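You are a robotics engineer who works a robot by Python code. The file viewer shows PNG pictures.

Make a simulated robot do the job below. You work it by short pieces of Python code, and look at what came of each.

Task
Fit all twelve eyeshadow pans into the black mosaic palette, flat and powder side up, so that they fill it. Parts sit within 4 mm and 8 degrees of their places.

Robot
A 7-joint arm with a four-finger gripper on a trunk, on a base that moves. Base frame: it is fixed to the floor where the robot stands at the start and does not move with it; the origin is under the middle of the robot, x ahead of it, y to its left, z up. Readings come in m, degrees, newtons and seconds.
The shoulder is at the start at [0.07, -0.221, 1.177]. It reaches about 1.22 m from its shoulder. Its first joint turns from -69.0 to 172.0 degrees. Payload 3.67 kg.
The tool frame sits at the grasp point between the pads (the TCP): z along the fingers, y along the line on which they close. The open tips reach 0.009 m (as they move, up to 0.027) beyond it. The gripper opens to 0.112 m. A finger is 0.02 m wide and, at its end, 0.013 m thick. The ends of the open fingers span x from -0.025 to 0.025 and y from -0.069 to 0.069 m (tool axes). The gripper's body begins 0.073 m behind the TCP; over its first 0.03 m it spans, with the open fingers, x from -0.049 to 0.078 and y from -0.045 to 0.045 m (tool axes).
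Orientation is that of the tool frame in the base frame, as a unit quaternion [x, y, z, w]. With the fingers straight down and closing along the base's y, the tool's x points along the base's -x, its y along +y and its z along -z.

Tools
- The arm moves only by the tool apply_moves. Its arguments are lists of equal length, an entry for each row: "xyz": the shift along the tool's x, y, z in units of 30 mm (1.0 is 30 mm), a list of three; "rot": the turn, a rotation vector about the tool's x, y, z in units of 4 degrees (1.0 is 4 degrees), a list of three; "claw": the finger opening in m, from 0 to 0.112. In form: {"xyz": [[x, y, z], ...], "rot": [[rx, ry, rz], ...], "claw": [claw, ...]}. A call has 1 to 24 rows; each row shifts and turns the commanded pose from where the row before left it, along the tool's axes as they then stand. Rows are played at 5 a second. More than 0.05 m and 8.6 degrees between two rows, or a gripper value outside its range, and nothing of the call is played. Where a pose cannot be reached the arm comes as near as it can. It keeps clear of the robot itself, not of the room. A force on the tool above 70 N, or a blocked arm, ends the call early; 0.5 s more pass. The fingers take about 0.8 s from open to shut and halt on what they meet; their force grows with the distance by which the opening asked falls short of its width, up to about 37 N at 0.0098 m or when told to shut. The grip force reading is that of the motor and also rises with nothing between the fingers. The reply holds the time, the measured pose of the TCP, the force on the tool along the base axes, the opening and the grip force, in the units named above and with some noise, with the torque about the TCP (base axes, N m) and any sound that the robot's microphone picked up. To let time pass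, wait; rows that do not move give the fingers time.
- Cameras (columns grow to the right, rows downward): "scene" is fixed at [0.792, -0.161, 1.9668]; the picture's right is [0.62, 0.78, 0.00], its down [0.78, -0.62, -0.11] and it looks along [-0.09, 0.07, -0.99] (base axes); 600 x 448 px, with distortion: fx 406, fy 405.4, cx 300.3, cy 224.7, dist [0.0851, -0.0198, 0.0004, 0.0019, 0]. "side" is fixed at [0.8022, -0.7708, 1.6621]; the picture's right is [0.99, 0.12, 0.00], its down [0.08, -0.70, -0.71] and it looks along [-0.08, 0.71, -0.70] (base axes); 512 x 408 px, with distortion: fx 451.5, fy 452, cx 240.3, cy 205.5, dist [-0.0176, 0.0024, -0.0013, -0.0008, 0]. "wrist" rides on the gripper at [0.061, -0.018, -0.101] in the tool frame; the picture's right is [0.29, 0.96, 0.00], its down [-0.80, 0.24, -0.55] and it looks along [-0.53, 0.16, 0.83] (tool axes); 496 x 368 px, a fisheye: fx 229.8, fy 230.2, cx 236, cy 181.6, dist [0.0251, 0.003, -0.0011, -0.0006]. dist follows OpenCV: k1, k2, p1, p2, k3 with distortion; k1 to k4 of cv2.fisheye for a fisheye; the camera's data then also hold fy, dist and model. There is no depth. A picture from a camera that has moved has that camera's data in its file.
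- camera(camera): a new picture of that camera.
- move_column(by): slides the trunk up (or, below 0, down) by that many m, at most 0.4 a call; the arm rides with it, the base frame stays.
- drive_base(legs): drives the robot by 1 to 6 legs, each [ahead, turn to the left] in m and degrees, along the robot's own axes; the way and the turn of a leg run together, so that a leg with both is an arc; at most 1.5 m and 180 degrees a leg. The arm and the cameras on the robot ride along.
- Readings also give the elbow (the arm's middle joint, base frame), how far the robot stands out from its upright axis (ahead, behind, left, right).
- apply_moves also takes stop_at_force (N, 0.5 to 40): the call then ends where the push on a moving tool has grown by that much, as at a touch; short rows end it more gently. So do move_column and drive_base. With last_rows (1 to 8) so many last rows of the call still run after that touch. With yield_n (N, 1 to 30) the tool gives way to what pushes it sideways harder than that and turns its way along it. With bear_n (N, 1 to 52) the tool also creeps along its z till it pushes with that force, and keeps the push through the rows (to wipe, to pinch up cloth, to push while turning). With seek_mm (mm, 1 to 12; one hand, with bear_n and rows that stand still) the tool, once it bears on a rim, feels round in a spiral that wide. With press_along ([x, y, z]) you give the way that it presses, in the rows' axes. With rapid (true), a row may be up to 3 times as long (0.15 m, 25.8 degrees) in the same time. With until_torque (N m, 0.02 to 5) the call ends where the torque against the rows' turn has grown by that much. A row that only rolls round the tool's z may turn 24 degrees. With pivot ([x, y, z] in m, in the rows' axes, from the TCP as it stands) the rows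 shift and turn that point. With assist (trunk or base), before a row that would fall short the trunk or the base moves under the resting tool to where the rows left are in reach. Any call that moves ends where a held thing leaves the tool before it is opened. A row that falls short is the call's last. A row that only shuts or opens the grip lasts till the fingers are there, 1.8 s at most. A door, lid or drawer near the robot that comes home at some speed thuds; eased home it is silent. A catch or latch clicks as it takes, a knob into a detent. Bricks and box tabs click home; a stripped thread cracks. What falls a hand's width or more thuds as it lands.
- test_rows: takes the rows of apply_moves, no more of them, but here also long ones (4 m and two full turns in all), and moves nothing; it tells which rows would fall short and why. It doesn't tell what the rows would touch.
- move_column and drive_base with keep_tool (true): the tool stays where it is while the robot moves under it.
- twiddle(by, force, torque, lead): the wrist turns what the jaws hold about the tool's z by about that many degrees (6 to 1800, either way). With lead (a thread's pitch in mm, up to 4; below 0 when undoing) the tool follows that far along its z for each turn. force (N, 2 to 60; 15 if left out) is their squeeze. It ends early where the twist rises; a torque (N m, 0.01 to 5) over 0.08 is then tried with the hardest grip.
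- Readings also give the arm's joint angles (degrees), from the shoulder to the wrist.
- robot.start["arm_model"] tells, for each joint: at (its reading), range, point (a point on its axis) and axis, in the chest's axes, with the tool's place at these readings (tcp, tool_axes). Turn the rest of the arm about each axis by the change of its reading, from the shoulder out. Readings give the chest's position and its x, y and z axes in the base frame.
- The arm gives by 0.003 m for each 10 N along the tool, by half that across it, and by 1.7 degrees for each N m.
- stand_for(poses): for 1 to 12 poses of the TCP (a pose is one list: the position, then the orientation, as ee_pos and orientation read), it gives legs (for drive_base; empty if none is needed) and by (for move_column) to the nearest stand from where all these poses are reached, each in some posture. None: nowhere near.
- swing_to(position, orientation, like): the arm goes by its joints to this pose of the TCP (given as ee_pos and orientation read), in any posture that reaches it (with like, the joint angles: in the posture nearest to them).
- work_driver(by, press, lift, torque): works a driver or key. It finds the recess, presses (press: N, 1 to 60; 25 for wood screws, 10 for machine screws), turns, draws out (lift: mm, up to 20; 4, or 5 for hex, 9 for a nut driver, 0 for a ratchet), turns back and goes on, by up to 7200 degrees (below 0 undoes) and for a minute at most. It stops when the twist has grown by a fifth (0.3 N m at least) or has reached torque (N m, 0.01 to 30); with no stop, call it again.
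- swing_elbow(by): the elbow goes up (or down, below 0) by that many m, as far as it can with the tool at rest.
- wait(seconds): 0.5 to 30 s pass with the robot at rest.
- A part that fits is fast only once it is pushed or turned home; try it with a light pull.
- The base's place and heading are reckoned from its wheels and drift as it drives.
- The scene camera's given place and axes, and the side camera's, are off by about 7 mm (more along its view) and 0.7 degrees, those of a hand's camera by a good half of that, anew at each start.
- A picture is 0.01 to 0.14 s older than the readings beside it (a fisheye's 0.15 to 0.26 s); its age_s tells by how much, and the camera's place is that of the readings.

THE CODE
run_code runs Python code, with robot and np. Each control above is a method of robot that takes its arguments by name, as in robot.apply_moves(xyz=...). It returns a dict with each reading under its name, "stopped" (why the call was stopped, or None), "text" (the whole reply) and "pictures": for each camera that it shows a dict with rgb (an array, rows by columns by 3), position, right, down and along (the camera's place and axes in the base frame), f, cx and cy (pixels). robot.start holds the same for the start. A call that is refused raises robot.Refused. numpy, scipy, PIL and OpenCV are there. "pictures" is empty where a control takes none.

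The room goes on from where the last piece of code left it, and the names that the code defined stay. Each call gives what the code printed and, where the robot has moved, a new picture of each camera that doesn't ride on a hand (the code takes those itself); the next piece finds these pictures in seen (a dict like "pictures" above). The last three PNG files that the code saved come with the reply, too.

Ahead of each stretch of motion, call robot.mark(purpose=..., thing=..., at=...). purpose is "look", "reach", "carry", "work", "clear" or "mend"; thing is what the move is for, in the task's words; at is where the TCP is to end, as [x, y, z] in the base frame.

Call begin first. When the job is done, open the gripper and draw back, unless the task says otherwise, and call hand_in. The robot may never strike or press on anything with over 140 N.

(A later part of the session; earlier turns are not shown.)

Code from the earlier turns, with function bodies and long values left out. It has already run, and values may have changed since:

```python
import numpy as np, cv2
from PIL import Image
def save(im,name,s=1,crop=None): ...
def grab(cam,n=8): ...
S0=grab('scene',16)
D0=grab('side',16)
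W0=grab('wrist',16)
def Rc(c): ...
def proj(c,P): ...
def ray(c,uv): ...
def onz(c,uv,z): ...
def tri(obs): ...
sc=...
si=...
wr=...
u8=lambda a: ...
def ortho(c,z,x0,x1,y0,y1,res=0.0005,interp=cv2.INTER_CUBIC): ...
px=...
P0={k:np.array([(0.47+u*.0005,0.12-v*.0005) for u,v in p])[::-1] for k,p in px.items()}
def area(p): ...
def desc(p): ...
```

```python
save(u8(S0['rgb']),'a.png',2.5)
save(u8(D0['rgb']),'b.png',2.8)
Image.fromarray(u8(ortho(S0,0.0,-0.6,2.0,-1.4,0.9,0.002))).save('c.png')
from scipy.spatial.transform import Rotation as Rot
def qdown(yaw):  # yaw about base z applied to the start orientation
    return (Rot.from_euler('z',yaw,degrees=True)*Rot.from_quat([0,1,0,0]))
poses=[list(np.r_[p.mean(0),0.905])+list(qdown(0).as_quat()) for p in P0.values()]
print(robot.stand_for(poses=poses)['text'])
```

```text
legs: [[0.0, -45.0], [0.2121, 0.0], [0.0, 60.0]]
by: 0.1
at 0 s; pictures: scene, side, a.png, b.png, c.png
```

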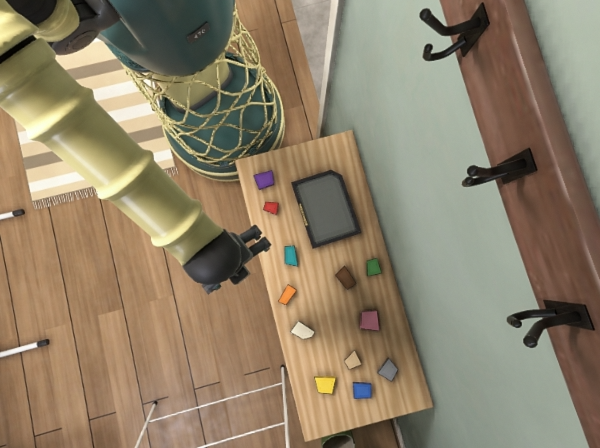

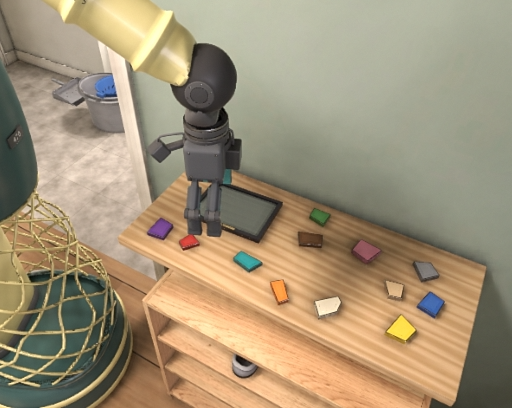

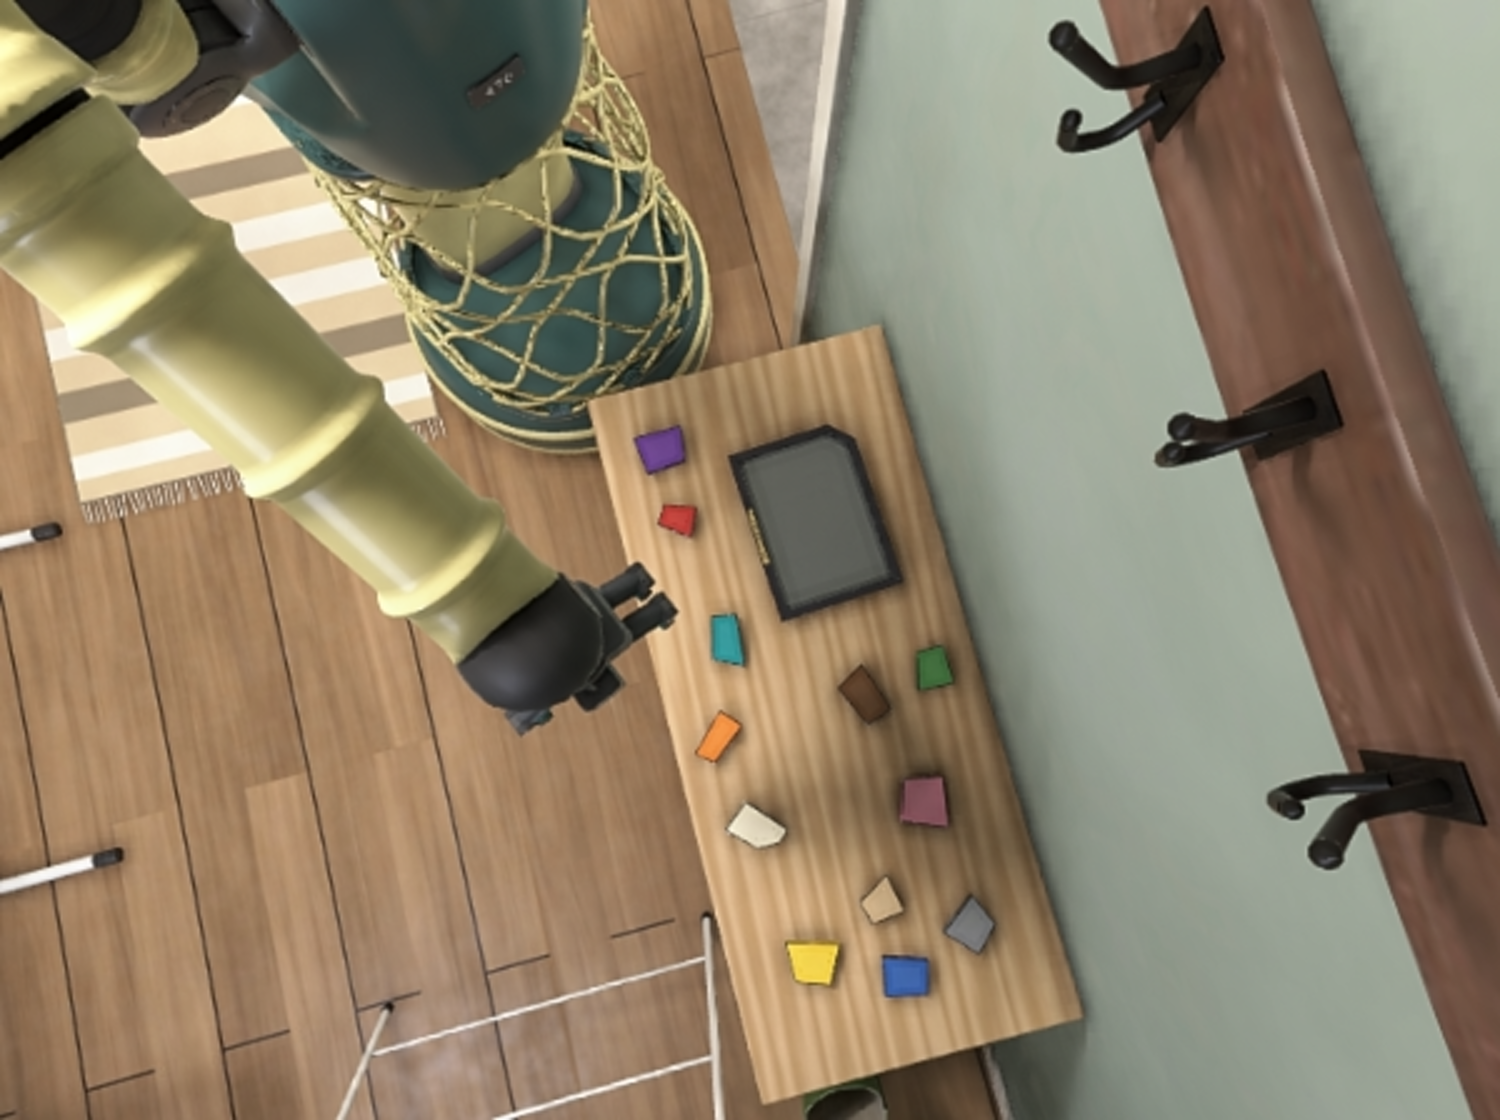

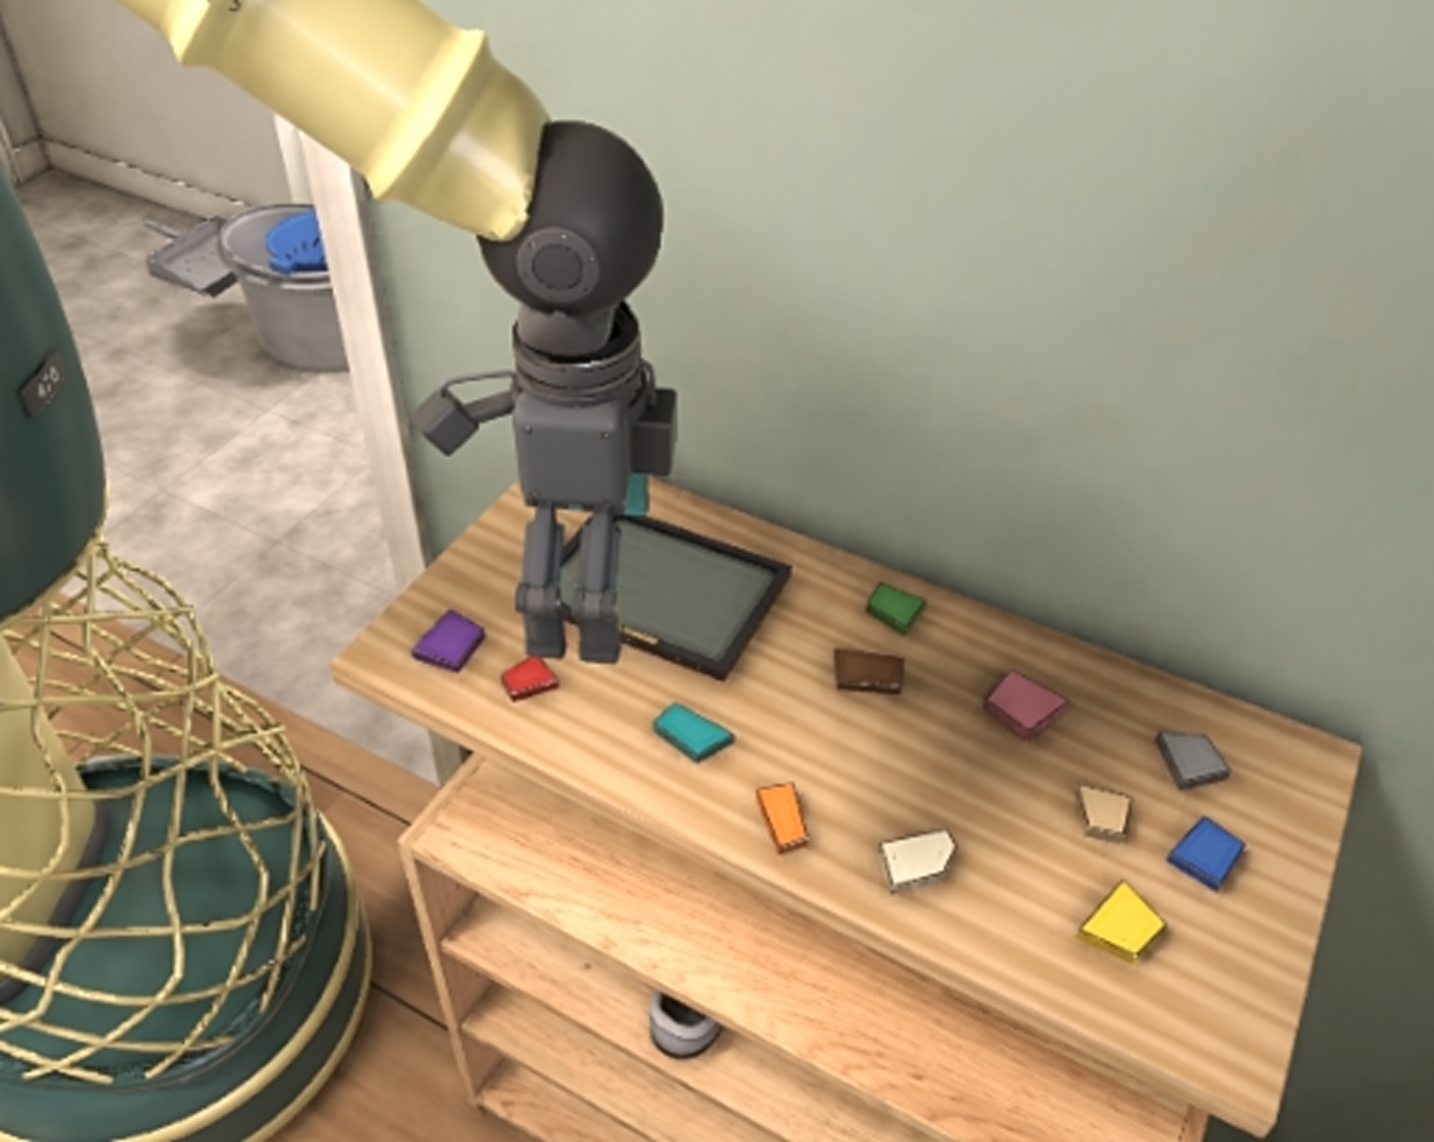

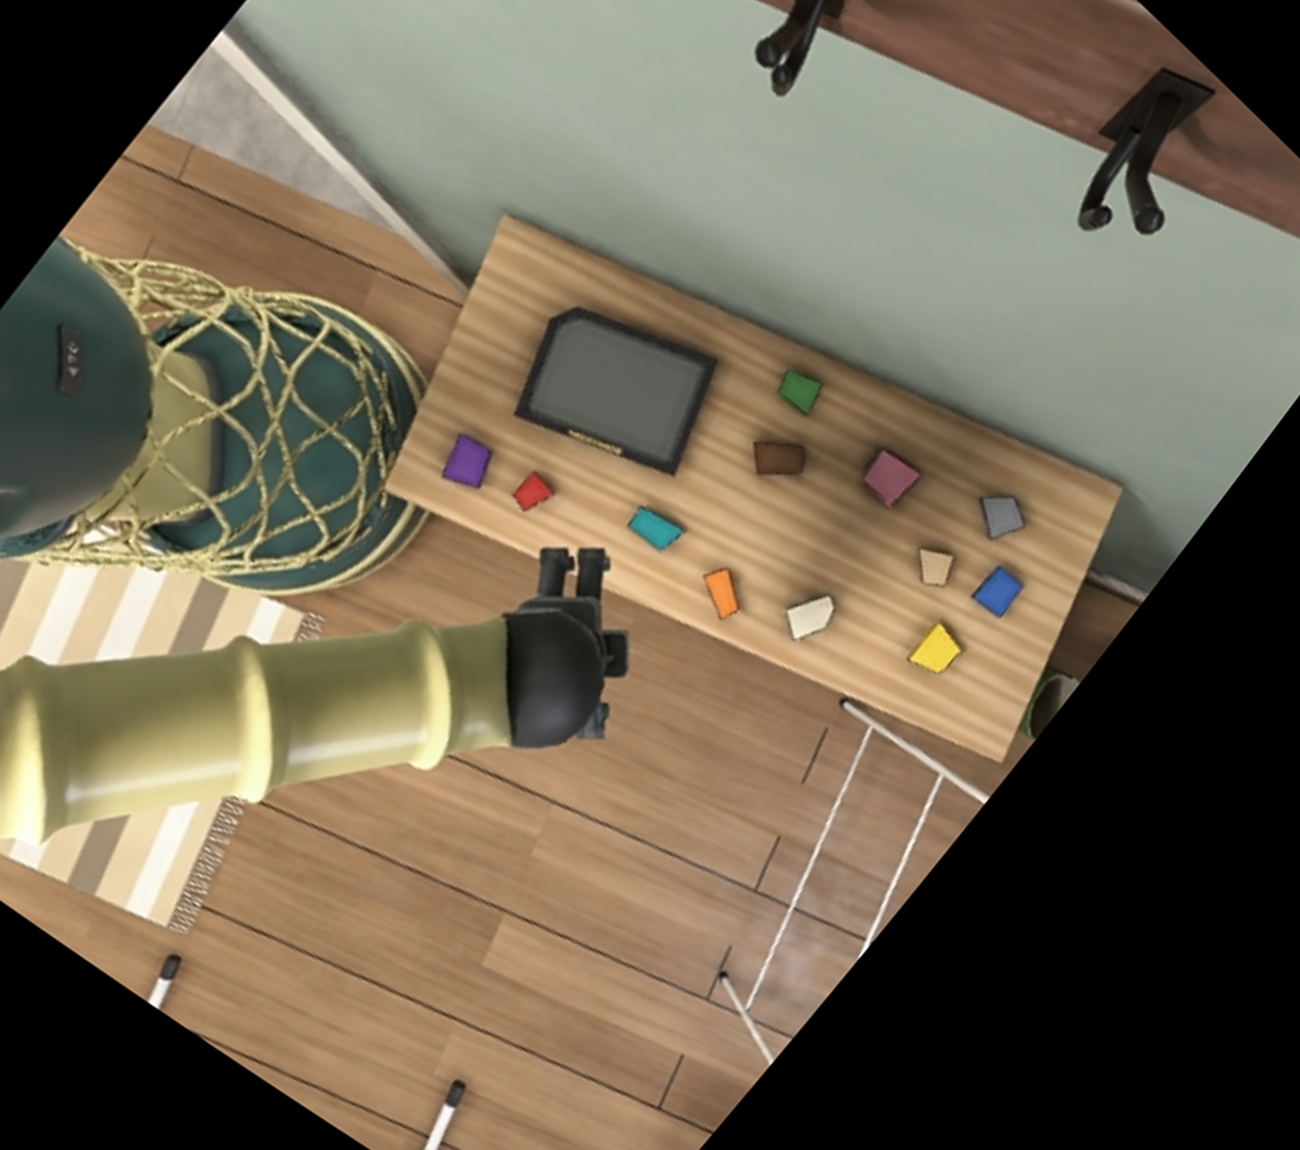

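```python
def pz(c,uv,s,z): return onz(c,(np.array(uv,float)+.5)/s-.5,z)[:,:2]
print('table corners scene',pz(S0,[(589,401),(879,325),(1082,1017),(763,1104)],2.5,0.879).round(4))
print('table corners side',pz(D0,[(332,664),(1361,745),(1279,1112)],2.8,0.879).round(4))
# vertical edge of door frame against the wall
def vline(c,uv,s):
    v=ray(c,(np.array(uv,float)+.5)/s-.5); return c['position'][:2],v[:,:2]/np.linalg.norm(v[:,:2],axis=1,keepdims=True)
a,va=vline(S0,[(858,5),(808,325)],2.5); b,vb=vline(D0,[(368,205),(432,545)],2.8)
print(va,vb)
t=np.linalg.solve(np.c_[va.mean(0),-vb.mean(0)],b-a); print('door frame',a+t[0]*va.mean(0))
print('baseboard',pz(S0,[(978,1050),(997,1115)],2.5,0.0).round(3),pz(S0,[(990,1048),(1010,1115)],2.5,0.08).round(3))
save(u8(S0['rgb']*1.5),'a.png',10,(370,385,460,448))
save(u8(W0['rgb']),'b.png',3)
```

```text
table corners scene [[ 0.4478 -0.1137]
 [ 0.5796  0.188 ]
 [ 1.2636 -0.1138]
 [ 1.1298 -0.4167]]
table corners side [[ 0.4424 -0.1199]
 [ 1.2646 -0.1087]
 [ 1.1382 -0.4105]]
[[-0.67429286  0.73846404]
 [-0.67175778  0.74077088]] [[-0.36616988  0.93054802]
 [-0.36511514  0.93096237]]
door frame [0.38840532 0.28252814]
baseboard [[ 1.573 -0.26 ]
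 [ 1.675 -0.305]] [[ 1.551 -0.238]
 [ 1.653 -0.281]]
at 0 s; pictures: a.png, b.png
```

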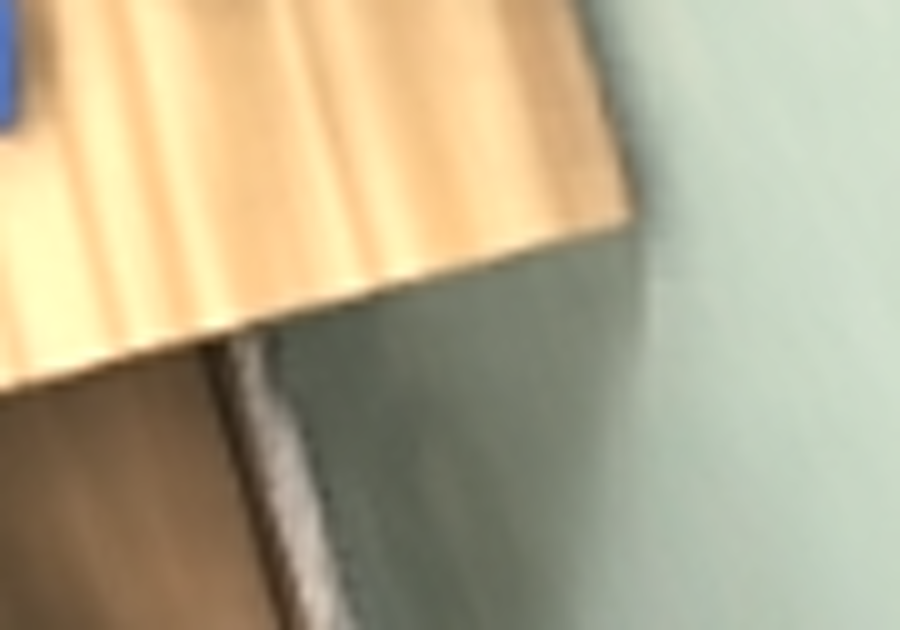

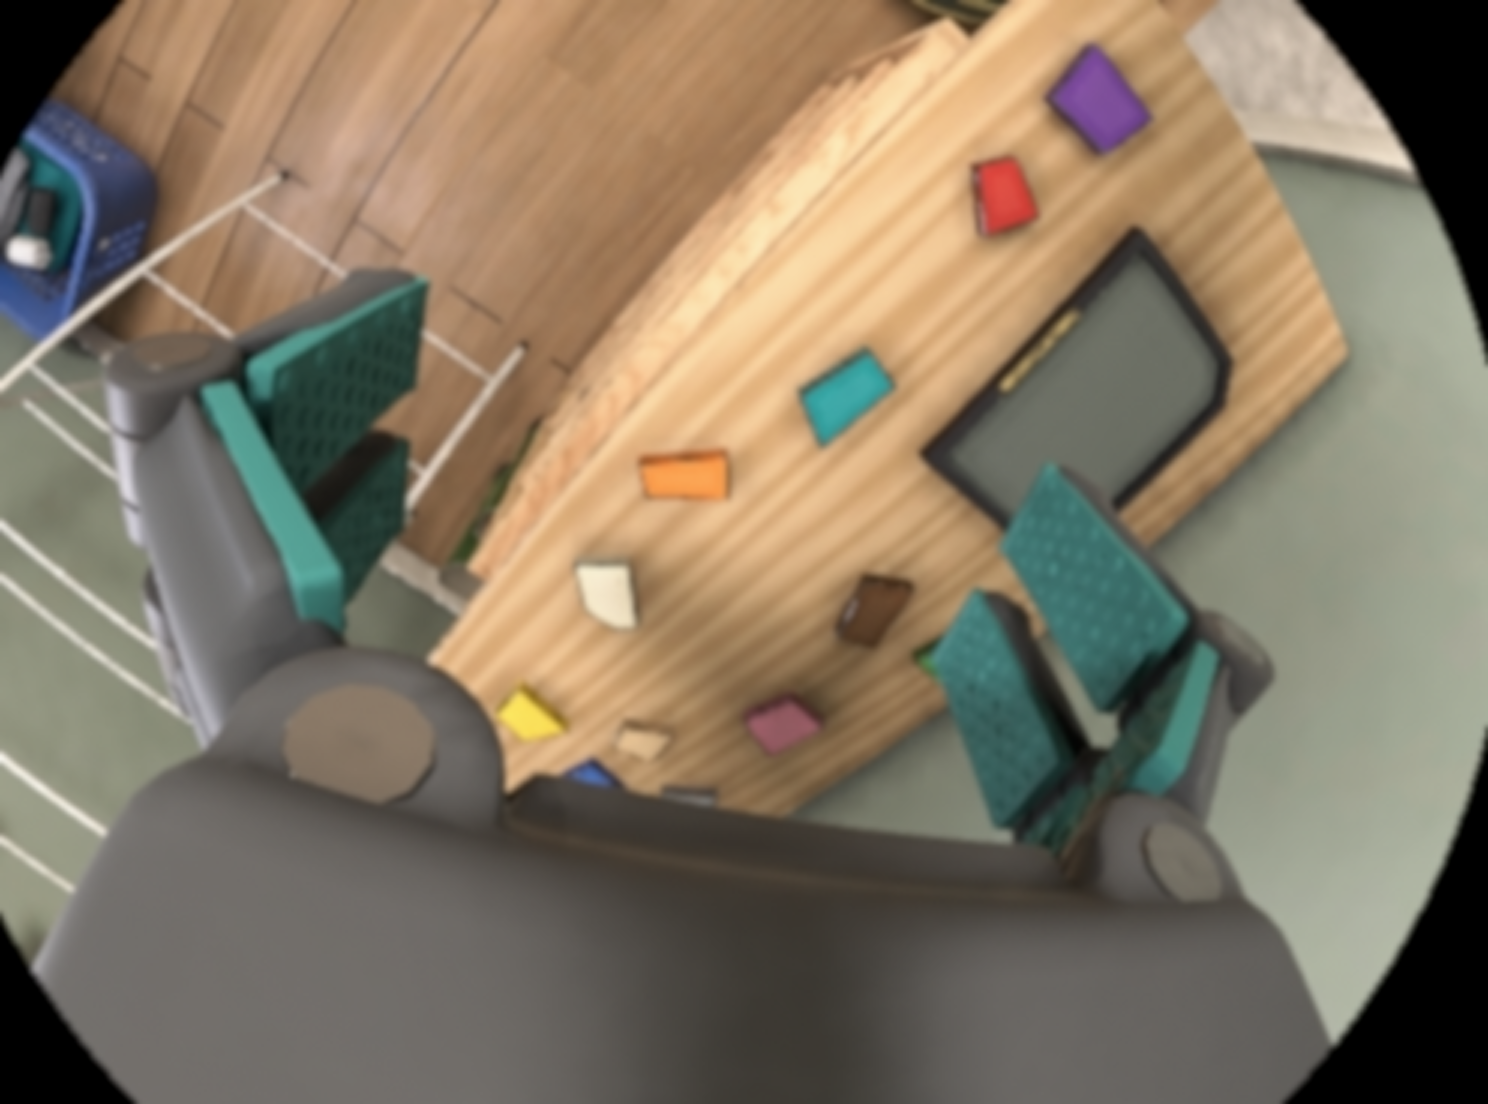

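```python
from scipy.optimize import least_squares
from scipy.ndimage import gaussian_filter
GR=np.array([0.4037,0.915])
SS=3
class View:
    def __init__(s,c,pts,margin=7,sig=0.7,sharp=0.0,sig2=1.5,valid=None,gam=1.0):
        s.c=c; s.sig=sig; s.sharp=sharp; s.sig2=sig2; s.gam=gam
        uv=proj(c,pts); H,W=c['rgb'].shape[:2]
        s.u0=max(int(uv[:,0].min()-margin),0); s.u1=min(int(uv[:,0].max()+margin+1),W)
        s.v0=max(int(uv[:,1].min()-margin),0); s.v1=min(int(uv[:,1].max()+margin+1),H)
        us=s.u0+(np.arange((s.u1-s.u0)*SS)+.5)/SS-.5; vs=s.v0+(np.arange((s.v1-s.v0)*SS)+.5)/SS-.5
        U,V=np.meshgrid(us,vs); s.shape=U.shape
        s.rays=ray(c,np.c_[U.ravel(),V.ravel()]).astype(np.float32)
        s.img=np.asarray(c['rgb'],np.float32)[s.v0:s.v1,s.u0:s.u1]
        s.valid=np.ones(s.img.shape[:2],bool) if valid is None else valid[s.v0:s.v1,s.u0:s.u1]
    def face(s,V,pos=None):
        pos=s.c['position'] if pos is None else pos
        Q=V-pos; N=np.cross(Q,np.roll(Q,-1,0)); N/=np.linalg.norm(N,axis=1,keepdims=True)
        sg=np.sign(N@Q.mean(0)); d=s.rays@(N*sg[:,None]).T.astype(np.float32)*s.c['f']*SS
        return np.prod(np.clip(d/1.5+.5,0,1),1).reshape(s.shape)
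    def blur(s,m):
        b=cv2.GaussianBlur(m.astype(np.float32),(0,0),s.sig*SS,borderType=cv2.BORDER_REPLICATE)
        b=cv2.resize(b,(s.u1-s.u0,s.v1-s.v0),interpolation=cv2.INTER_AREA)
        if s.sharp: b=b+s.sharp*(b-cv2.GaussianBlur(b,(0,0),s.sig2,borderType=cv2.BORDER_REPLICATE))
        return b
    def plane(s,z):
        t=(z-s.c['position'][2])/s.rays[:,2]; return s.c['position'][:2]+s.rays[:,:2]*t[:,None]
def sdist(p,X):
    e=np.roll(p,-1,0)-p; d=np.full(len(X),1e9); ins=np.ones(len(X),bool)
    for a,b in zip(p,e):
        t=np.clip(((X-a)@b)/(b@b),0,1); d=np.minimum(d,np.linalg.norm(X-a-t[:,None]*b,axis=1))
        ins&=(b[0]*(X[:,1]-a[1])-b[1]*(X[:,0]-a[0]))>0
    return np.where(ins,-d,d)
def prism_masks(v,p,zt,h):
    T=np.c_[p,np.full(len(p),zt)]; B=T-[0,0,h]; ms=[v.face(T)]
    for i in range(len(p)):
        j=(i+1)%len(p); e=p[j]-p[i]; n=np.array([e[1],-e[0]])
        if n@(v.c['position'][:2]-p[i])>1e-6: ms.append(v.face(np.array([T[i],T[j],B[j],B[i]])))
    return ms
def prep_bg(v,p,zb):
    X=v.plane(zb); d=np.maximum(sdist(p,X),0); m=p.mean(0); x=(X-m)/0.03
    g=(X-m)@GR; bs=[np.exp(-d/0.004),np.exp(-d/0.012),np.exp(-d/0.006)*x[:,0],np.exp(-d/0.006)*x[:,1],x@[GR[1],-GR[0]]]
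    for k in np.arange(-0.06,0.061,0.008): bs.append(np.clip(1-abs(g-k)/0.008,0,1))
    v.bg=[cv2.resize(b.reshape(v.shape).astype(np.float32),(v.u1-v.u0,v.v1-v.v0),interpolation=cv2.INTER_AREA) for b in bs]
    v.lin=[cv2.resize(x[:,i].reshape(v.shape).astype(np.float32),(v.u1-v.u0,v.v1-v.v0),interpolation=cv2.INTER_AREA) for i in (0,1)]
def resid(v,p,zt,h,show=False):
    ms=[v.blur(m) for m in prism_masks(v,p,zt,h)]; out=1-sum(ms)
    cols=[ms[0],ms[0]*v.lin[0],ms[0]*v.lin[1]]+ms[1:]+[out*b for b in v.bg]
    A=np.stack([c[v.sel] for c in cols],1).astype(float); y=v.img[v.sel].astype(float)
    lam=np.full(A.shape[1],1e-3); pri=np.zeros((A.shape[1],3))
    tc=(A[:,0]**4)@y/(A[:,0]**4).sum()
    lam[3:2+len(ms)]=0.6; pri[3:2+len(ms)]=tc*0.5
    co=np.linalg.solve(A.T@A+np.diag(lam),A.T@y+lam[:,None]*pri)
    if show:
        im=np.stack(cols,-1)@co; im[~v.sel]=0; return im
    return (y-A@co).ravel()
def mkview(c,p,zt,h,band=3.5,**kw):
    T=np.c_[p,np.full(len(p),zt)]
    v=View(c,np.r_[T,T-[0,0,h]],**kw); prep_bg(v,p,zt-h)
    m=cv2.resize(sum(prism_masks(v,p,zt,h)).astype(np.float32),(v.u1-v.u0,v.v1-v.v0),interpolation=cv2.INTER_AREA)>0.3
    v.sel=(cv2.distanceTransform((~m).astype(np.uint8),cv2.DIST_L2,3)<band)&v.valid
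    return v
import time
t0=time.time()
P1={}
for k,p in P0.items():
    v=mkview(S0,p,0.888,0.009,sig=0.5,sharp=0.8)
    def f(x):
        v.sig=abs(x[-2]); v.sharp=x[-1]
        return resid(v,p+x[:-2].reshape(-1,2)*1e-3,0.888,0.009)
    r=least_squares(f,np.r_[np.zeros(p.size),0.5,0.8]+1e-9,diff_step=None,x_scale=1,jac=lambda x:np.stack([(f(x+d)-f(x-d))/0.1 for d in np.eye(len(x))*0.05],1),max_nfev=15)
    P1[k]=p+r.x[:-2].reshape(-1,2)*1e-3
    print(k,round(area(P1[k])*1e6),*desc(P1[k]),r.x[-2:].round(2),np.sqrt(np.mean(r.fun**2)).round(1))
print(time.time()-t0,sum(area(p) for p in P1.values())*1e6)
```

```text
purple 1657 [38.4 40.8 36.3 49.2] [ 88.1  88.  105.3  78.6] [ 0.29 -0.48] 8.0
red 945 [23.3 36.2 30.4 35. ] [102.9  88.8  87.3  81. ] [-0.01 -0.54] 9.8
teal 1264 [42.  31.3 53.1 23.7] [ 97.1 104.4  68.3  90.2] [ 0.02 -0.61] 10.3
orange 1042 [19.4 45.6 25.4 48.3] [ 83.4 104.3  84.2  88.1] [ 0.27 -0.11] 8.8
white 1470 [36.4 22.7 14.2 49.5 33.1] [ 82.5 137.6 134.5  91.8  93.6] [0.31 0.26] 7.0
yellow 1512 [35.6 34.3 37.3 51.1] [ 75.6 107.7  99.1  77.5] [-0.06  0.16] 10.0
blue 1385 [36.3 39.8 31.4 42.4] [82.  91.4 92.5 94.2] [ 0.36 -0.51] 7.8
gray 1340 [37.7 33.4 32.9 43.8] [ 81.7  90.  107.6  80.7] [ 0.15 -0.24] 5.3
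tan 997 [22.7 33.  36.8 35.8] [103.7  99.6  83.9  72.8] [0.22 0.24] 7.0
pink 1838 [40.5 47.7 49.  35.8] [106.1  86.1  78.2  89.5] [0.22 0.06] 5.0
brown 1852 [50.8 31.9 56.6 37.4] [94.1 95.2 90.4 80.2] [0.45 0.98] 6.2
green 1178 [35.5 36.3 41.  26.5] [111.1  81.1  83.   84.8] [ 0.01 -0.34] 5.6
8.289360523223877 16480.650462681864
at 0 s; pictures: none, as the robot has not moved
```

```python
def offset(p,d):
    d=np.broadcast_to(d,len(p)); e=np.roll(p,-1,0)-p; e=e/np.linalg.norm(e,axis=1,keepdims=True); n=np.c_[e[:,1],-e[:,0]]
    c=(n*p).sum(1)+d
    return np.array([np.linalg.solve(np.array([n[i-1],n[i]]),[c[i-1],c[i]]) for i in range(len(p))])
def cen(p):
    q=np.roll(p,-1,0); cr=p[:,0]*q[:,1]-p[:,1]*q[:,0]; return ((p+q)*cr[:,None]).sum(0)/(3*cr.sum())
def R2(a): return np.array([[np.cos(a),-np.sin(a)],[np.sin(a),np.cos(a)]])
names=list(P0)
PM={k:(P0[k]+P1[k])/2*1000 for k in names}
PM['brown']=offset(PM['brown'],-0.6)
PI={k:offset(PM[k]-cen(PM[k]),1.0) for k in names}
print(sum(area(p) for p in PI.values()))
for k in names: print(k,*desc(PI[k]/1000))
def LA(p):
    e=np.roll(p,-1,0)-p; L=np.linalg.norm(e,axis=1); a=np.degrees(np.arctan2(e[:,1],e[:,0]))
    return L,180-((a-np.roll(a,1))%360),a
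# pair list: equal edge, both ends straight
out=[]
for i,a in enumerate(names):
    La,Aa,_=LA(PI[a])
    for b in names[i+1:]:
        Lb,Ab,_=LA(PI[b])
        for u in range(len(La)):
            for w in range(len(Lb)):
                c=((La[u]-Lb[w])/1.5)**2+((Aa[u]+Ab[(w+1)%len(Lb)]-180)/4)**2+((Aa[(u+1)%len(La)]+Ab[w]-180)/4)**2
                if c<3: out.append((round(c,1),a,u,b,w,round(La[u],1)))
for o in sorted(out): print(o)
try:
    import shapely; print(shapely.__version__)
except Exception as e: print(e)
try:
    import numba; print(numba.__version__)
except Exception as e: print(e)
import os; print(os.cpu_count())
```

```text
19210.11204567798
purple [42.7 43.4 40.  52.7] [ 85.7  90.3 103.   81. ]
red [24.2 38.6 33.2 37.1] [101.8  92.1  84.   82.1]
teal [46.1 35.6 56.2 26.6] [ 93.2 103.1  68.6  95.1]
orange [22.8 48.7 28.7 52.3] [ 83.9 103.1  86.   87. ]
white [37.6 23.9 16.9 52.6 35.9] [ 84.1 137.7 135.4  89.9  92.9]
yellow [39.3 36.9 40.5 55.9] [ 74.4 108.4  99.3  77.9]
blue [39.4 42.8 34.4 46.1] [83.1 90.6 94.4 92. ]
gray [41.1 35.3 36.9 47.8] [ 81.7  91.1 107.9  79.3]
tan [25.3 37.3 40.  40.1] [101.4 100.3  83.5  74.8]
pink [42.4 50.7 50.6 40. ] [103.5  87.2  79.4  89.9]
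brown [50.9 32.5 57.  37.9] [94.3 95.3 90.2 80.2]
green [39.5 39.9 42.3 29.2] [106.6  79.8  84.8  88.8]
(np.float64(0.1), 'purple', 0, 'blue', 1, np.float64(42.7))
(np.float64(0.2), 'blue', 1, 'green', 2, np.float64(42.8))
(np.float64(0.2), 'purple', 2, 'yellow', 2, np.float64(40.0))
(np.float64(1.3), 'red', 3, 'brown', 3, np.float64(37.1))
(np.float64(1.4), 'orange', 3, 'brown', 0, np.float64(52.3))
(np.float64(1.8), 'teal', 1, 'gray', 2, np.float64(35.6))
(np.float64(1.9), 'yellow', 2, 'green', 0, np.float64(40.5))
(np.float64(2.1), 'teal', 3, 'orange', 2, np.float64(26.6))
(np.float64(2.1), 'yellow', 0, 'tan', 3, np.float64(39.3))
(np.float64(2.3), 'gray', 0, 'pink', 3, np.float64(41.1))
(np.float64(2.3), 'purple', 3, 'brown', 0, np.float64(52.7))
(np.float64(2.4), 'blue', 1, 'gray', 0, np.float64(42.8))
(np.float64(2.4), 'red', 2, 'blue', 2, np.float64(33.2))
(np.float64(2.5), 'orange', 3, 'white', 3, np.float64(52.3))
(np.float64(2.5), 'pink', 3, 'green', 1, np.float64(40.0))
(np.float64(2.6), 'white', 4, 'blue', 2, np.float64(35.9))
(np.float64(2.8), 'red', 2, 'brown', 1, np.float64(33.2))
(np.float64(2.9), 'blue', 0, 'pink', 3, np.float64(39.4))
(np.float64(2.9), 'pink', 1, 'brown', 0, np.float64(50.7))
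(np.float64(2.9), 'pink', 2, 'brown', 0, np.float64(50.6))
(np.float64(2.9), 'white', 4, 'tan', 1, np.float64(35.9))
No module named 'shapely'
No module named 'numba'
2
at 0 s; pictures: none, as the robot has not moved
```

```python
def solve(PI,W,H,ch,beam=150,atol=7,verbose=True):
    F=np.array([[0,0],[W,0],[W,H],[ch,H],[0,H-ch]],float); S=2; M=10
    def ras(img,p,val): cv2.fillConvexPoly(img,np.round((p*S+M)*16).astype(np.int32),val,shift=4)
    base=np.zeros((int(H*S)+2*M,int(W*S)+2*M),np.uint8); ras(base,F,1)
    ker=cv2.getStructuringElement(cv2.MORPH_ELLIPSE,(11,11))
    info={k:LA(p) for k,p in PI.items()}
    def free(pl):
        im=base.copy()
        for k,p in pl: ras(im,p,0)
        op=cv2.morphologyEx(im,cv2.MORPH_OPEN,ker)
        return im,op
    def corners(pl,op):
        # exact convex corners of free space from pairs of boundary edges
        E=[(F[i],F[(i+1)%5]) for i in range(5)]
        for k,p in pl: E+=[(p[(i+1)%len(p)],p[i]) for i in range(len(p))]
        A=np.array([e[0] for e in E]);B=np.array([e[1] for e in E]);D=B-A;L=np.linalg.norm(D,axis=1);D/=L[:,None]
        cr=D[:,None,0]*D[None,:,1]-D[:,None,1]*D[None,:,0]; dA=A[None]-A[:,None]
        with np.errstate(all='ignore'):
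            ti=(dA[...,0]*D[None,:,1]-dA[...,1]*D[None,:,0])/cr; tj=(dA[...,0]*D[:,None,1]-dA[...,1]*D[:,None,0])/cr
        ok=(cr>0.45)&(ti>5)&(ti<L[:,None]+4)&(tj>-4)&(tj<L[None]-5)
        res=[]
        for i,j in zip(*np.nonzero(ok)):
            v=A[i]+D[i]*ti[i,j]; ang=180-np.degrees(np.arctan2(cr[i,j],D[i]@D[j])); b=D[j]-D[i]; b/=np.linalg.norm(b)
            q=((v+b*7)*S+M).astype(int)
            if 0<=q[0]<op.shape[1] and 0<=q[1]<op.shape[0] and op[q[1],q[0]]: res.append((v,D[j],ang))
        return res
    F32=F.astype(np.float32)
    def over(p,pl):
        q=p.astype(np.float32); o=area(p)-cv2.intersectConvexConvex(q,F32)[0]
        for k,r in pl:
            if o>200: break
            o+=cv2.intersectConvexConvex(q,r.astype(np.float32))[0]
        return o
    states=[(0,0,[])]
    for lev in range(len(PI)):
        new=[]
        for sc_,ov,pl in states:
            im,op=free(pl); cs=corners(pl,op)
            if not cs: continue
            v,d,ang=min(cs,key=lambda c:c[0][0]+0.6*(H-c[0][1])+(c[2]>125)*30*(lev>0)-(lev==0)*c[2])
            used={k for k,_ in pl}
            for k,p in PI.items():
                if k in used or (lev==0 and k!='white'): continue
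                L,A,a=info[k]
                for j in range(len(p)):
                    df=ang-A[j]
                    if abs(df)<atol: offs=[df/2]
                    elif df>62: offs=[0,df]
                    else: continue
                    for o in offs:
                        q=(p-p[j])@R2(np.arctan2(d[1],d[0])+np.radians(o-a[j])).T+v
                        o1=over(q,pl)
                        if o1>130: continue
                        pl2=pl+[(k,q)]; im2,op2=free(pl2)
                        waste=(int(im2.sum())-int(cv2.morphologyEx(im2,cv2.MORPH_OPEN,cv2.getStructuringElement(cv2.MORPH_ELLIPSE,(25,25))).sum()))/S/S
                        per=sum(cv2.arcLength(c,True) for c in cv2.findContours(op2,cv2.RETR_LIST,cv2.CHAIN_APPROX_SIMPLE)[0])/S
                        o2=ov+o1+min(abs(df),atol)**2*0.5*(len(offs)==1)
                        new.append((o2+waste*0.7+per*0.7,o2,pl2))
        new.sort(key=lambda s:s[0]); states=new[:beam]
        if verbose: print(lev,len(new),[round(s[0]) for s in states[:5]])
        if not states: break
    return F,states
COL={'purple':(110,60,150),'red':(200,50,50),'teal':(50,160,160),'orange':(250,150,60),'white':(235,230,210),'yellow':(245,215,70),'blue':(50,95,175),'gray':(120,120,120),'tan':(205,170,125),'pink':(150,85,105),'brown':(90,58,38),'green':(60,120,55)}
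def draw(F,pl,s=3):
    H=F[:,1].max(); im=np.zeros((int((H+10)*s),int((F[:,0].max()+10)*s),3),np.uint8)
    T=lambda p:np.round(np.c_[p[:,0]+5,H+5-p[:,1]]*s*16).astype(np.int32)
    for k,p in pl: cv2.fillConvexPoly(im,T(p),COL[k],cv2.LINE_AA,4)
    for k,p in pl: cv2.polylines(im,[T(p)],True,(0,0,0),1,cv2.LINE_AA,4)
    cv2.polylines(im,[T(F)],True,(255,255,255),1,cv2.LINE_AA,4); return im
t0=time.time()
F,st=solve(PI,168,117,17,beam=150); print(time.time()-t0)
if st:
    ims=[draw(F,s[2]) for s in st[:4]]; ims+= [ims[0]*0]*(4-len(ims))
    Image.fromarray(np.vstack([np.hstack(ims[:2]),np.hstack(ims[2:])])).save('a.png')
```

```text
0 2 [462, 596]
1 22 [473, 477, 478, 484, 484]
2 265 [456, 480, 487, 491, 492]
3 1381 [479, 485, 488, 490, 495]
4 795 [475, 481, 483, 488, 489]
5 994 [459, 465, 473, 481, 483]
6 477 [472, 478, 480, 486, 493]
7 664 [526, 532, 533, 533, 535]
8 394 [522, 545, 555, 556, 559]
9 164 [521, 563, 572, 577, 581]
10 41 [548, 580, 591, 647, 670]
11 0 []
26.321619749069214
at 0 s; pictures: none, as the robot has not moved
```

```python
ts=[]
for k,p in P0.items():
    row=[]
    for c in (S0,D0,W0):
        uv=proj(c,np.r_[p.mean(0),0.888]); u,v=int(uv[0]),int(uv[1])
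        row.append(cv2.resize(u8(c['rgb'][v-18:v+18,u-18:u+18]) if v>18 else np.zeros((36,36,3),np.uint8),None,fx=7,fy=7,interpolation=cv2.INTER_NEAREST))
    ts.append(np.hstack(row))
Image.fromarray(np.vstack([np.hstack(ts[2*i:2*i+2]) for i in range(6)])).save('a.png')
```

```text
at 0 s; pictures: a.png
```

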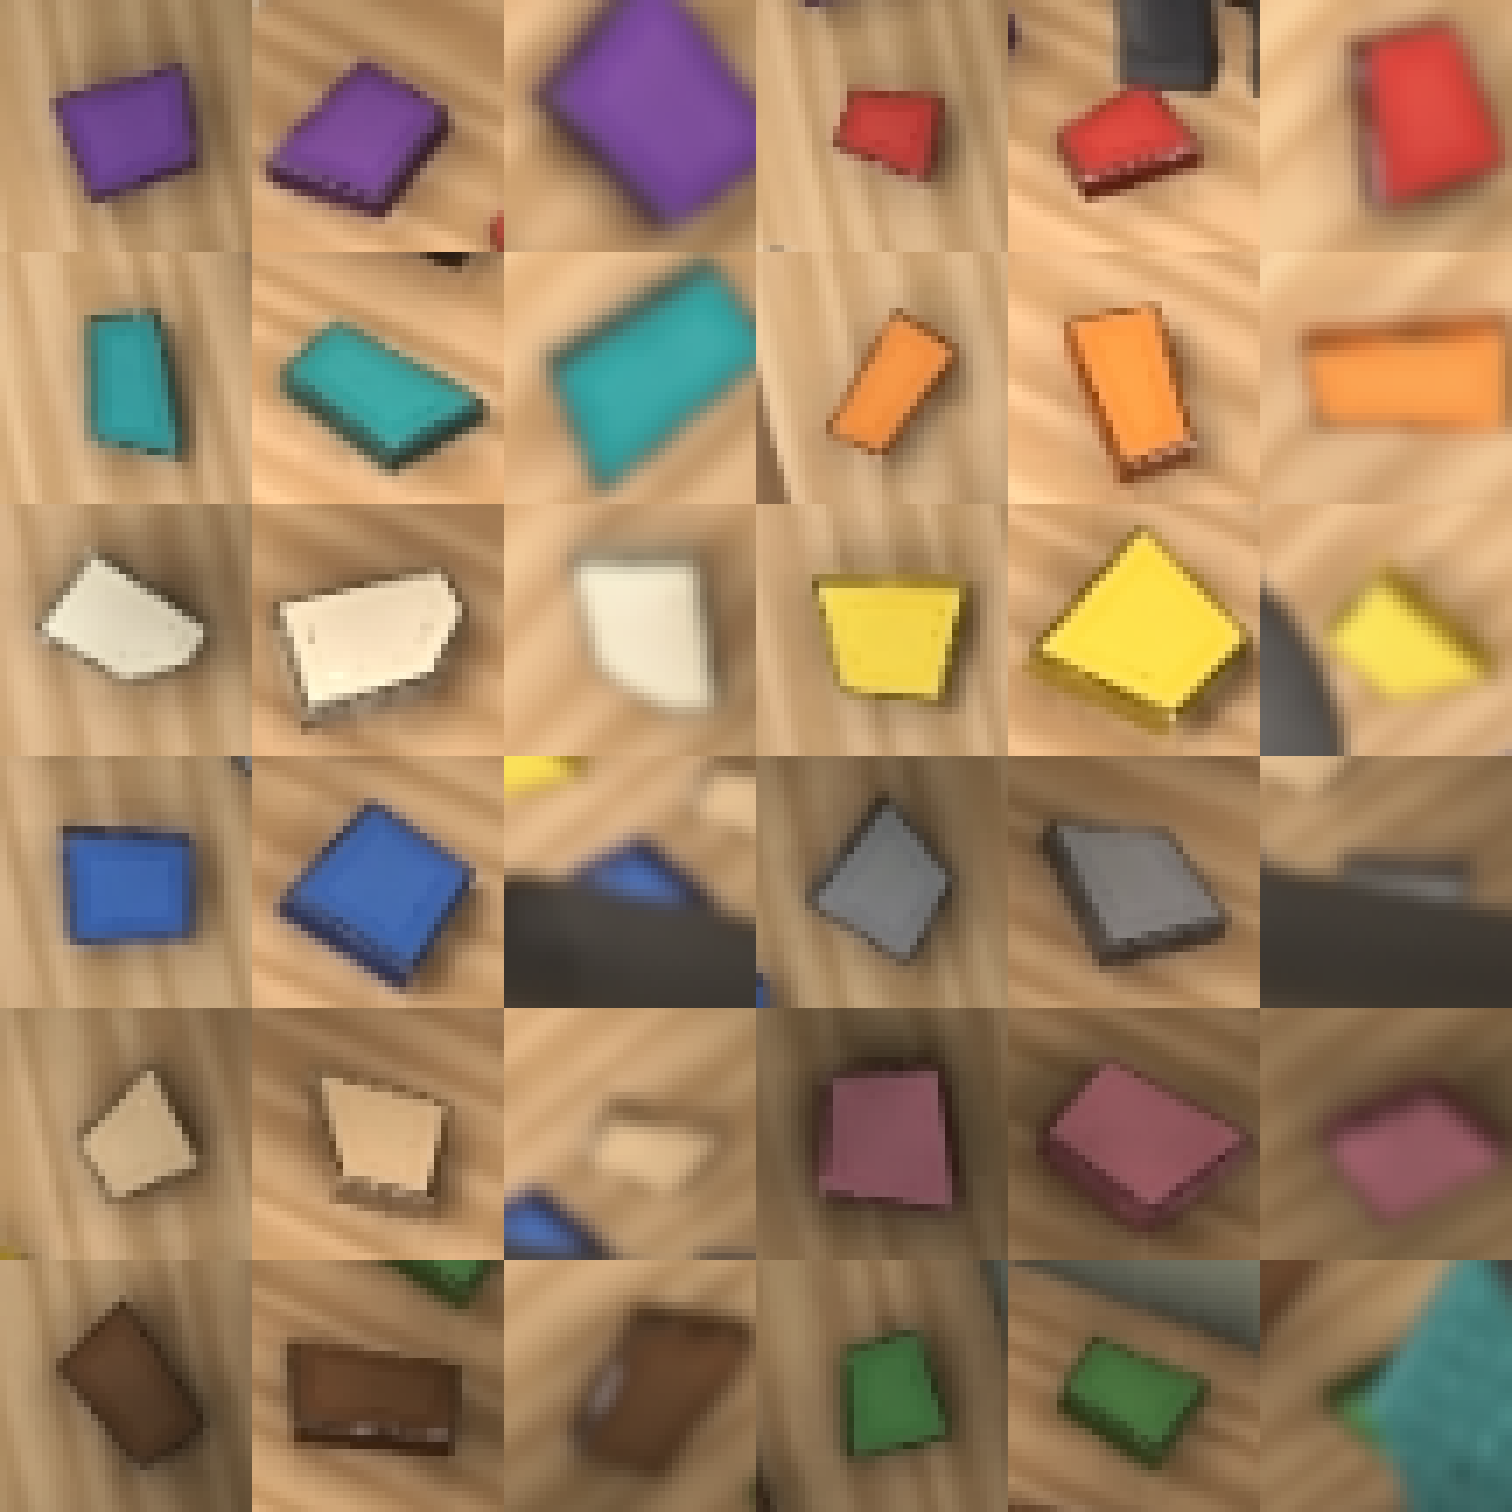

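```python
AM=robot.start['arm_model']
def fk(q,chest,heading):
    R=np.eye(3);t=np.zeros(3); pts=[]
    for i in range(7):
        a=np.array(AM['axis'][i]);p=np.array(AM['point'][i]); pts.append(R@p+t)
        Ri=Rot.from_rotvec(a/np.linalg.norm(a)*np.radians(q[i]-AM['at'][i])).as_matrix()
        t=t+R@(p-Ri@p); R=R@Ri
    Rz=Rot.from_euler('z',heading,degrees=True).as_matrix()
    return Rz@(R@np.array(AM['tcp'])+t)+chest,Rz@R@np.array(AM['tool_axes']).T,np.array(pts)@Rz.T+chest
def ik(p,yaw,chest,heading,q0):
    Rt=qdown(yaw).as_matrix(); lo,hi=np.array(AM['range']).T
    def f(q):
        P,R,_=fk(q,chest,heading); return np.r_[(P-p)*1000,Rot.from_matrix(Rt.T@R).as_rotvec()*300,(q-q0)*0.003]
    r=least_squares(f,np.clip(q0,lo+.1,hi-.1),bounds=(lo,hi)); return r.x,np.linalg.norm(r.fun[:6])
q0=np.array(AM['at'])
for hd in (35,45):
    print('heading',hd)
    qs,e=ik(np.array(robot.start['ee_pos']),0,np.array([0,0,1.177]),hd,q0); print('start',qs.round(),round(e,1))
    for n,p in [('blue',(1.123,-.227)),('gray',(1.126,-.144)),('green',(.905,-.007)),('purple',(.537,-.086)),('corner',(.665,.05))]:
        q,e=ik(np.r_[p,0.905],0,np.array([0,0,1.177]),hd,qs); el=fk(q,np.array([0,0,1.177]),hd)[2][3]
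        print(n,q.round(),round(e,1),el.round(2),'elbow to wall',round(0.41-el[:2]@GR,2))
# finger tips in the wrist picture, in the tool frame
Rt=Rot.from_quat(robot.start['orientation']).as_matrix(); pt=np.array(robot.start['ee_pos'])
for x in (0.025,0.005,-0.005,-0.025):
    print(x,[(proj(W0,pt+Rt@np.array([x,y,0.009]))*3+1).round() for y in (-0.056,0.056)])
print((W0['position']-pt)@Rt, (Rc(W0)@Rt).round(4))
```

```text
heading 35
start [170.   7. -47. 122.   3. -46. -15.] 0.0
blue [113.  33. -27.  48.  15. -63. -12.] 0.0 [ 0.69 -0.15  1.31] elbow to wall 0.27
gray [112.  27. -26.  48.  17. -63.  -7.] 0.0 [ 0.69 -0.1   1.31] elbow to wall 0.22
green [131.  11. -24.  94.  18. -38.  -3.] 0.0 [ 0.58 -0.    1.48] elbow to wall 0.18
purple [149.   8. -25. 144.  47.  -9. -37.] 15.9 [ 0.48 -0.04  1.6 ] elbow to wall 0.26
corner [143.   2. -14. 126.  23. -19.   0.] 0.0 [0.48 0.03 1.57] elbow to wall 0.19
heading 45
start [170.   7. -63. 123.   8. -46. -24.] 0.0
blue [119.  41. -38.  53.  19. -60. -16.] 0.0 [ 0.7  -0.12  1.33] elbow to wall 0.23
gray [117.  35. -36.  55.  22. -60. -12.] 0.0 [ 0.7  -0.06  1.34] elbow to wall 0.19
green [133.  17. -35.  99.  24. -36. -11.] 0.0 [0.6  0.04 1.49] elbow to wall 0.14
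purple [150.  15. -38. 144.  45. -11. -40.] 36.1 [ 0.51 -0.03  1.59] elbow to wall 0.23
corner [145.   8. -25. 130.  29. -17.  -8.] 0.0 [0.5  0.06 1.58] elbow to wall 0.16
0.025 [array([439., 295.]), array([1035.,  470.])]
0.005 [array([426., 402.]), array([987., 553.])]
-0.005 [array([421., 450.]), array([965., 591.])]
-0.025 [array([414., 537.]), array([922., 659.])]
[ 0.06026108 -0.01952056 -0.101     ] [[ 0.289   0.9573  0.0019]
 [-0.797   0.2418 -0.5535]
 [-0.5304  0.1585  0.8329]]
at 0 s; pictures: none, as the robot has not moved
```

```python
print('rack corner',tri([(D0,(np.array([401,840])+.5)/2.8-.5),(W0,(np.array([948,18])+.5)/3-.5)]))
for dx in (0.09,0.10,0.11):
    ch=np.array([dx,0,1.177]); print(dx)
    for n,p in [('blue',(1.123,-.227)),('gray',(1.126,-.144)),('green',(.905,-.007)),('purple',(.537,-.086)),('corner',(.665,.05))]:
      for z in (0.905,0.98):
        q,e=ik(np.r_[p,z],0,ch,0,q0); el=fk(q,ch,0)[2][3]
        print('  ',n,q.round(),round(e,1),el.round(2),'elbow to wall',round(0.41-el[:2]@GR,2))
# hooks
for z in (1.55,1.6,1.65,1.7):
    h=pz(S0,[(1168,455),(1260,460),(1340,425)],2.5,z); print(z,h.round(3).tolist(),(h@GR).round(3))
```

```text
rack corner (array([ 0.44979039, -0.10177824,  0.59637384]), [array([-0.6, -0.1]), array([-0.2,  0.6])])
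0.09
   blue [106.   2.   3.  40.  -4. -66.   1.] 0.0 [ 0.67 -0.23  1.29] elbow to wall 0.35
   blue [111.   2.   3.  41.  -4. -70.   1.] 0.0 [ 0.66 -0.23  1.33] elbow to wall 0.36
   gray [105.  -3.   4.  38.  -3. -68.   6.] 0.0 [ 0.67 -0.19  1.28] elbow to wall 0.31
   gray [110.  -3.   4.  38.  -3. -72.   6.] 0.0 [ 0.66 -0.19  1.32] elbow to wall 0.31
   green [129. -13.   9.  87.   1. -41.  15.] 0.0 [ 0.58 -0.1   1.47] elbow to wall 0.27
   green [135. -12.  10.  87.   2. -46.  15.] 0.0 [ 0.55 -0.1   1.51] elbow to wall 0.28
   purple [150. -11.  17. 141.   5.  -7.  15.] 0.0 [ 0.45 -0.11  1.6 ] elbow to wall 0.33
   purple [160.  -8.  18. 141.   5. -17.  15.] 0.0 [ 0.37 -0.13  1.65] elbow to wall 0.39
   corner [145. -20.  21. 118.   9. -23.  20.] 0.0 [ 0.46 -0.03  1.56] elbow to wall 0.25
   corner [153. -18.  23. 119.   9. -30.  21.] 0.0 [ 0.41 -0.05  1.6 ] elbow to wall 0.29
0.1
   blue [108.   2.   3.  44.  -4. -64.   1.] 0.0 [ 0.68 -0.23  1.3 ] elbow to wall 0.35
   blue [113.   2.   3.  44.  -4. -68.   1.] 0.0 [ 0.66 -0.23  1.34] elbow to wall 0.36
   gray [107.  -3.   4.  42.  -3. -65.   6.] 0.0 [ 0.68 -0.19  1.29] elbow to wall 0.31
   gray [112.  -3.   4.  42.  -3. -70.   6.] 0.0 [ 0.67 -0.19  1.34] elbow to wall 0.31
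   green [130. -13.  10.  89.   2. -40.  15.] 0.0 [ 0.58 -0.1   1.47] elbow to wall 0.26
   green [135. -12.  11.  89.   2. -45.  15.] 0.0 [ 0.55 -0.1   1.51] elbow to wall 0.28
   purple [150. -11.  17. 142.   6.  -6.  15.] 0.0 [ 0.45 -0.11  1.6 ] elbow to wall 0.33
   purple [161.  -8.  18. 143.   5. -17.  15.] 0.0 [ 0.37 -0.13  1.65] elbow to wall 0.38
   corner [146. -20.  22. 120.   9. -22.  20.] 0.0 [ 0.47 -0.03  1.56] elbow to wall 0.25
   corner [154. -18.  23. 120.   9. -29.  21.] 0.0 [ 0.42 -0.05  1.6 ] elbow to wall 0.29
0.11
   blue [110.   2.   3.  48.  -4. -62.   1.] 0.0 [ 0.68 -0.24  1.32] elbow to wall 0.35
   blue [114.   2.   3.  48.  -4. -67.   1.] 0.0 [ 0.67 -0.24  1.36] elbow to wall 0.36
   gray [109.  -3.   4.  46.  -3. -63.   6.] 0.0 [ 0.68 -0.19  1.31] elbow to wall 0.31
   gray [113.  -3.   4.  46.  -3. -68.   6.] 0.0 [ 0.67 -0.19  1.35] elbow to wall 0.31
   green [130. -13.  10.  90.   2. -39.  15.] 0.0 [ 0.59 -0.09  1.48] elbow to wall 0.26
   green [136. -12.  11.  91.   2. -44.  15.] 0.0 [ 0.56 -0.1   1.52] elbow to wall 0.28
   purple [150. -11.  18. 143.   6.  -5.  15.] 0.0 [ 0.46 -0.11  1.6 ] elbow to wall 0.32
   purple [161.  -8.  19. 144.   6. -16.  15.] 0.0 [ 0.38 -0.13  1.65] elbow to wall 0.38
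   corner [147. -20.  22. 121.   9. -21.  21.] 0.0 [ 0.47 -0.03  1.56] elbow to wall 0.24
   corner [154. -18.  24. 121.   9. -29.  21.] 0.0 [ 0.42 -0.05  1.61] elbow to wall 0.28
1.55 [[0.828, 0.029], [0.853, 0.056], [0.861, 0.09]] [0.361 0.396 0.43 ]
1.6 [[0.824, 0.007], [0.845, 0.03], [0.853, 0.06]] [0.339 0.369 0.399]
1.65 [[0.819, -0.016], [0.838, 0.004], [0.845, 0.03]] [0.316 0.342 0.369]
1.7 [[0.815, -0.039], [0.831, -0.022], [0.836, -0.0]] [0.293 0.315 0.338]
at 0 s; pictures: none, as the robot has not moved
```

```python
CAM_T=np.array([0.0603,-0.0195,-0.101])
LOG={}
def snap(name=None,n=10):
    ims=[];ps=[];Rs=[]
    for i in range(n):
        p=robot.camera(camera='wrist')['pictures']['wrist']; ims.append(p['rgb'].astype(np.float32)); ps.append(p['position']); Rs.append(Rc(p))
    q=dict(p); q['rgb']=np.mean(ims,0); q['pstd']=np.std(ps,0); q['position']=np.mean(ps,0)
    U,_,Vt=np.linalg.svd(np.mean(Rs,0)); M=U@Vt; q['right'],q['down'],q['along']=M
    q['read']={k:v for k,v in LAST.items() if k not in('pictures','text')}
    if name: LOG[name]=q
    return q
LAST=robot.start
W0['read']={k:v for k,v in LAST.items() if k not in('pictures','text')}
def show(r):
    print({k:r.get(k) for k in ('stopped','time','ee_pos','orientation','contact_force','gripper_width','finger_force','joint angles','elbow')})
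robot.mark(purpose='reach',thing='white eyeshadow pan',at=[0.78,-0.248,1.15])
LAST=robot.drive_base(legs=[[0.09,0]]); print(LAST['text'])
w=snap('v1',12); print(w['position'],w['pstd'])
save(u8(w['rgb']),'w.png',2.5)
```

```text
time: 1.7
ee_pos: [0.7817, -0.2471, 1.1511]
orientation: [0.001, 1.0, 0.0, 0.0]
contact_force: [-1.1, -0.2, -0.3]
moment: [0.01, 0.01, 0.0]
gripper_width: 0.112
finger_force: 0.0
joint angles: [158.4, 4.7, 0.8, 107.5, -6.0, -51.1, 2.8]
elbow: [0.3849, -0.2641, 1.6461]
trunk travel left (down, up): [-0.625, 0.215]
robot x, y, heading: [0.0942, -0.0002, -0.1]
stands out: [0.746, 0.28, 0.3, 0.326]
chest position: [0.0917, 0.0001, 1.1773]
chest axes: [[1.0, 0.0004, 0.0005], [-0.0004, 1.0, 0.0002], [-0.0005, -0.0002, 1.0]]
[ 0.7216 -0.2674  1.2527] [1.11022302e-16 5.55111512e-17 2.22044605e-16]
at 2 s; pictures: scene, side, w.png
```

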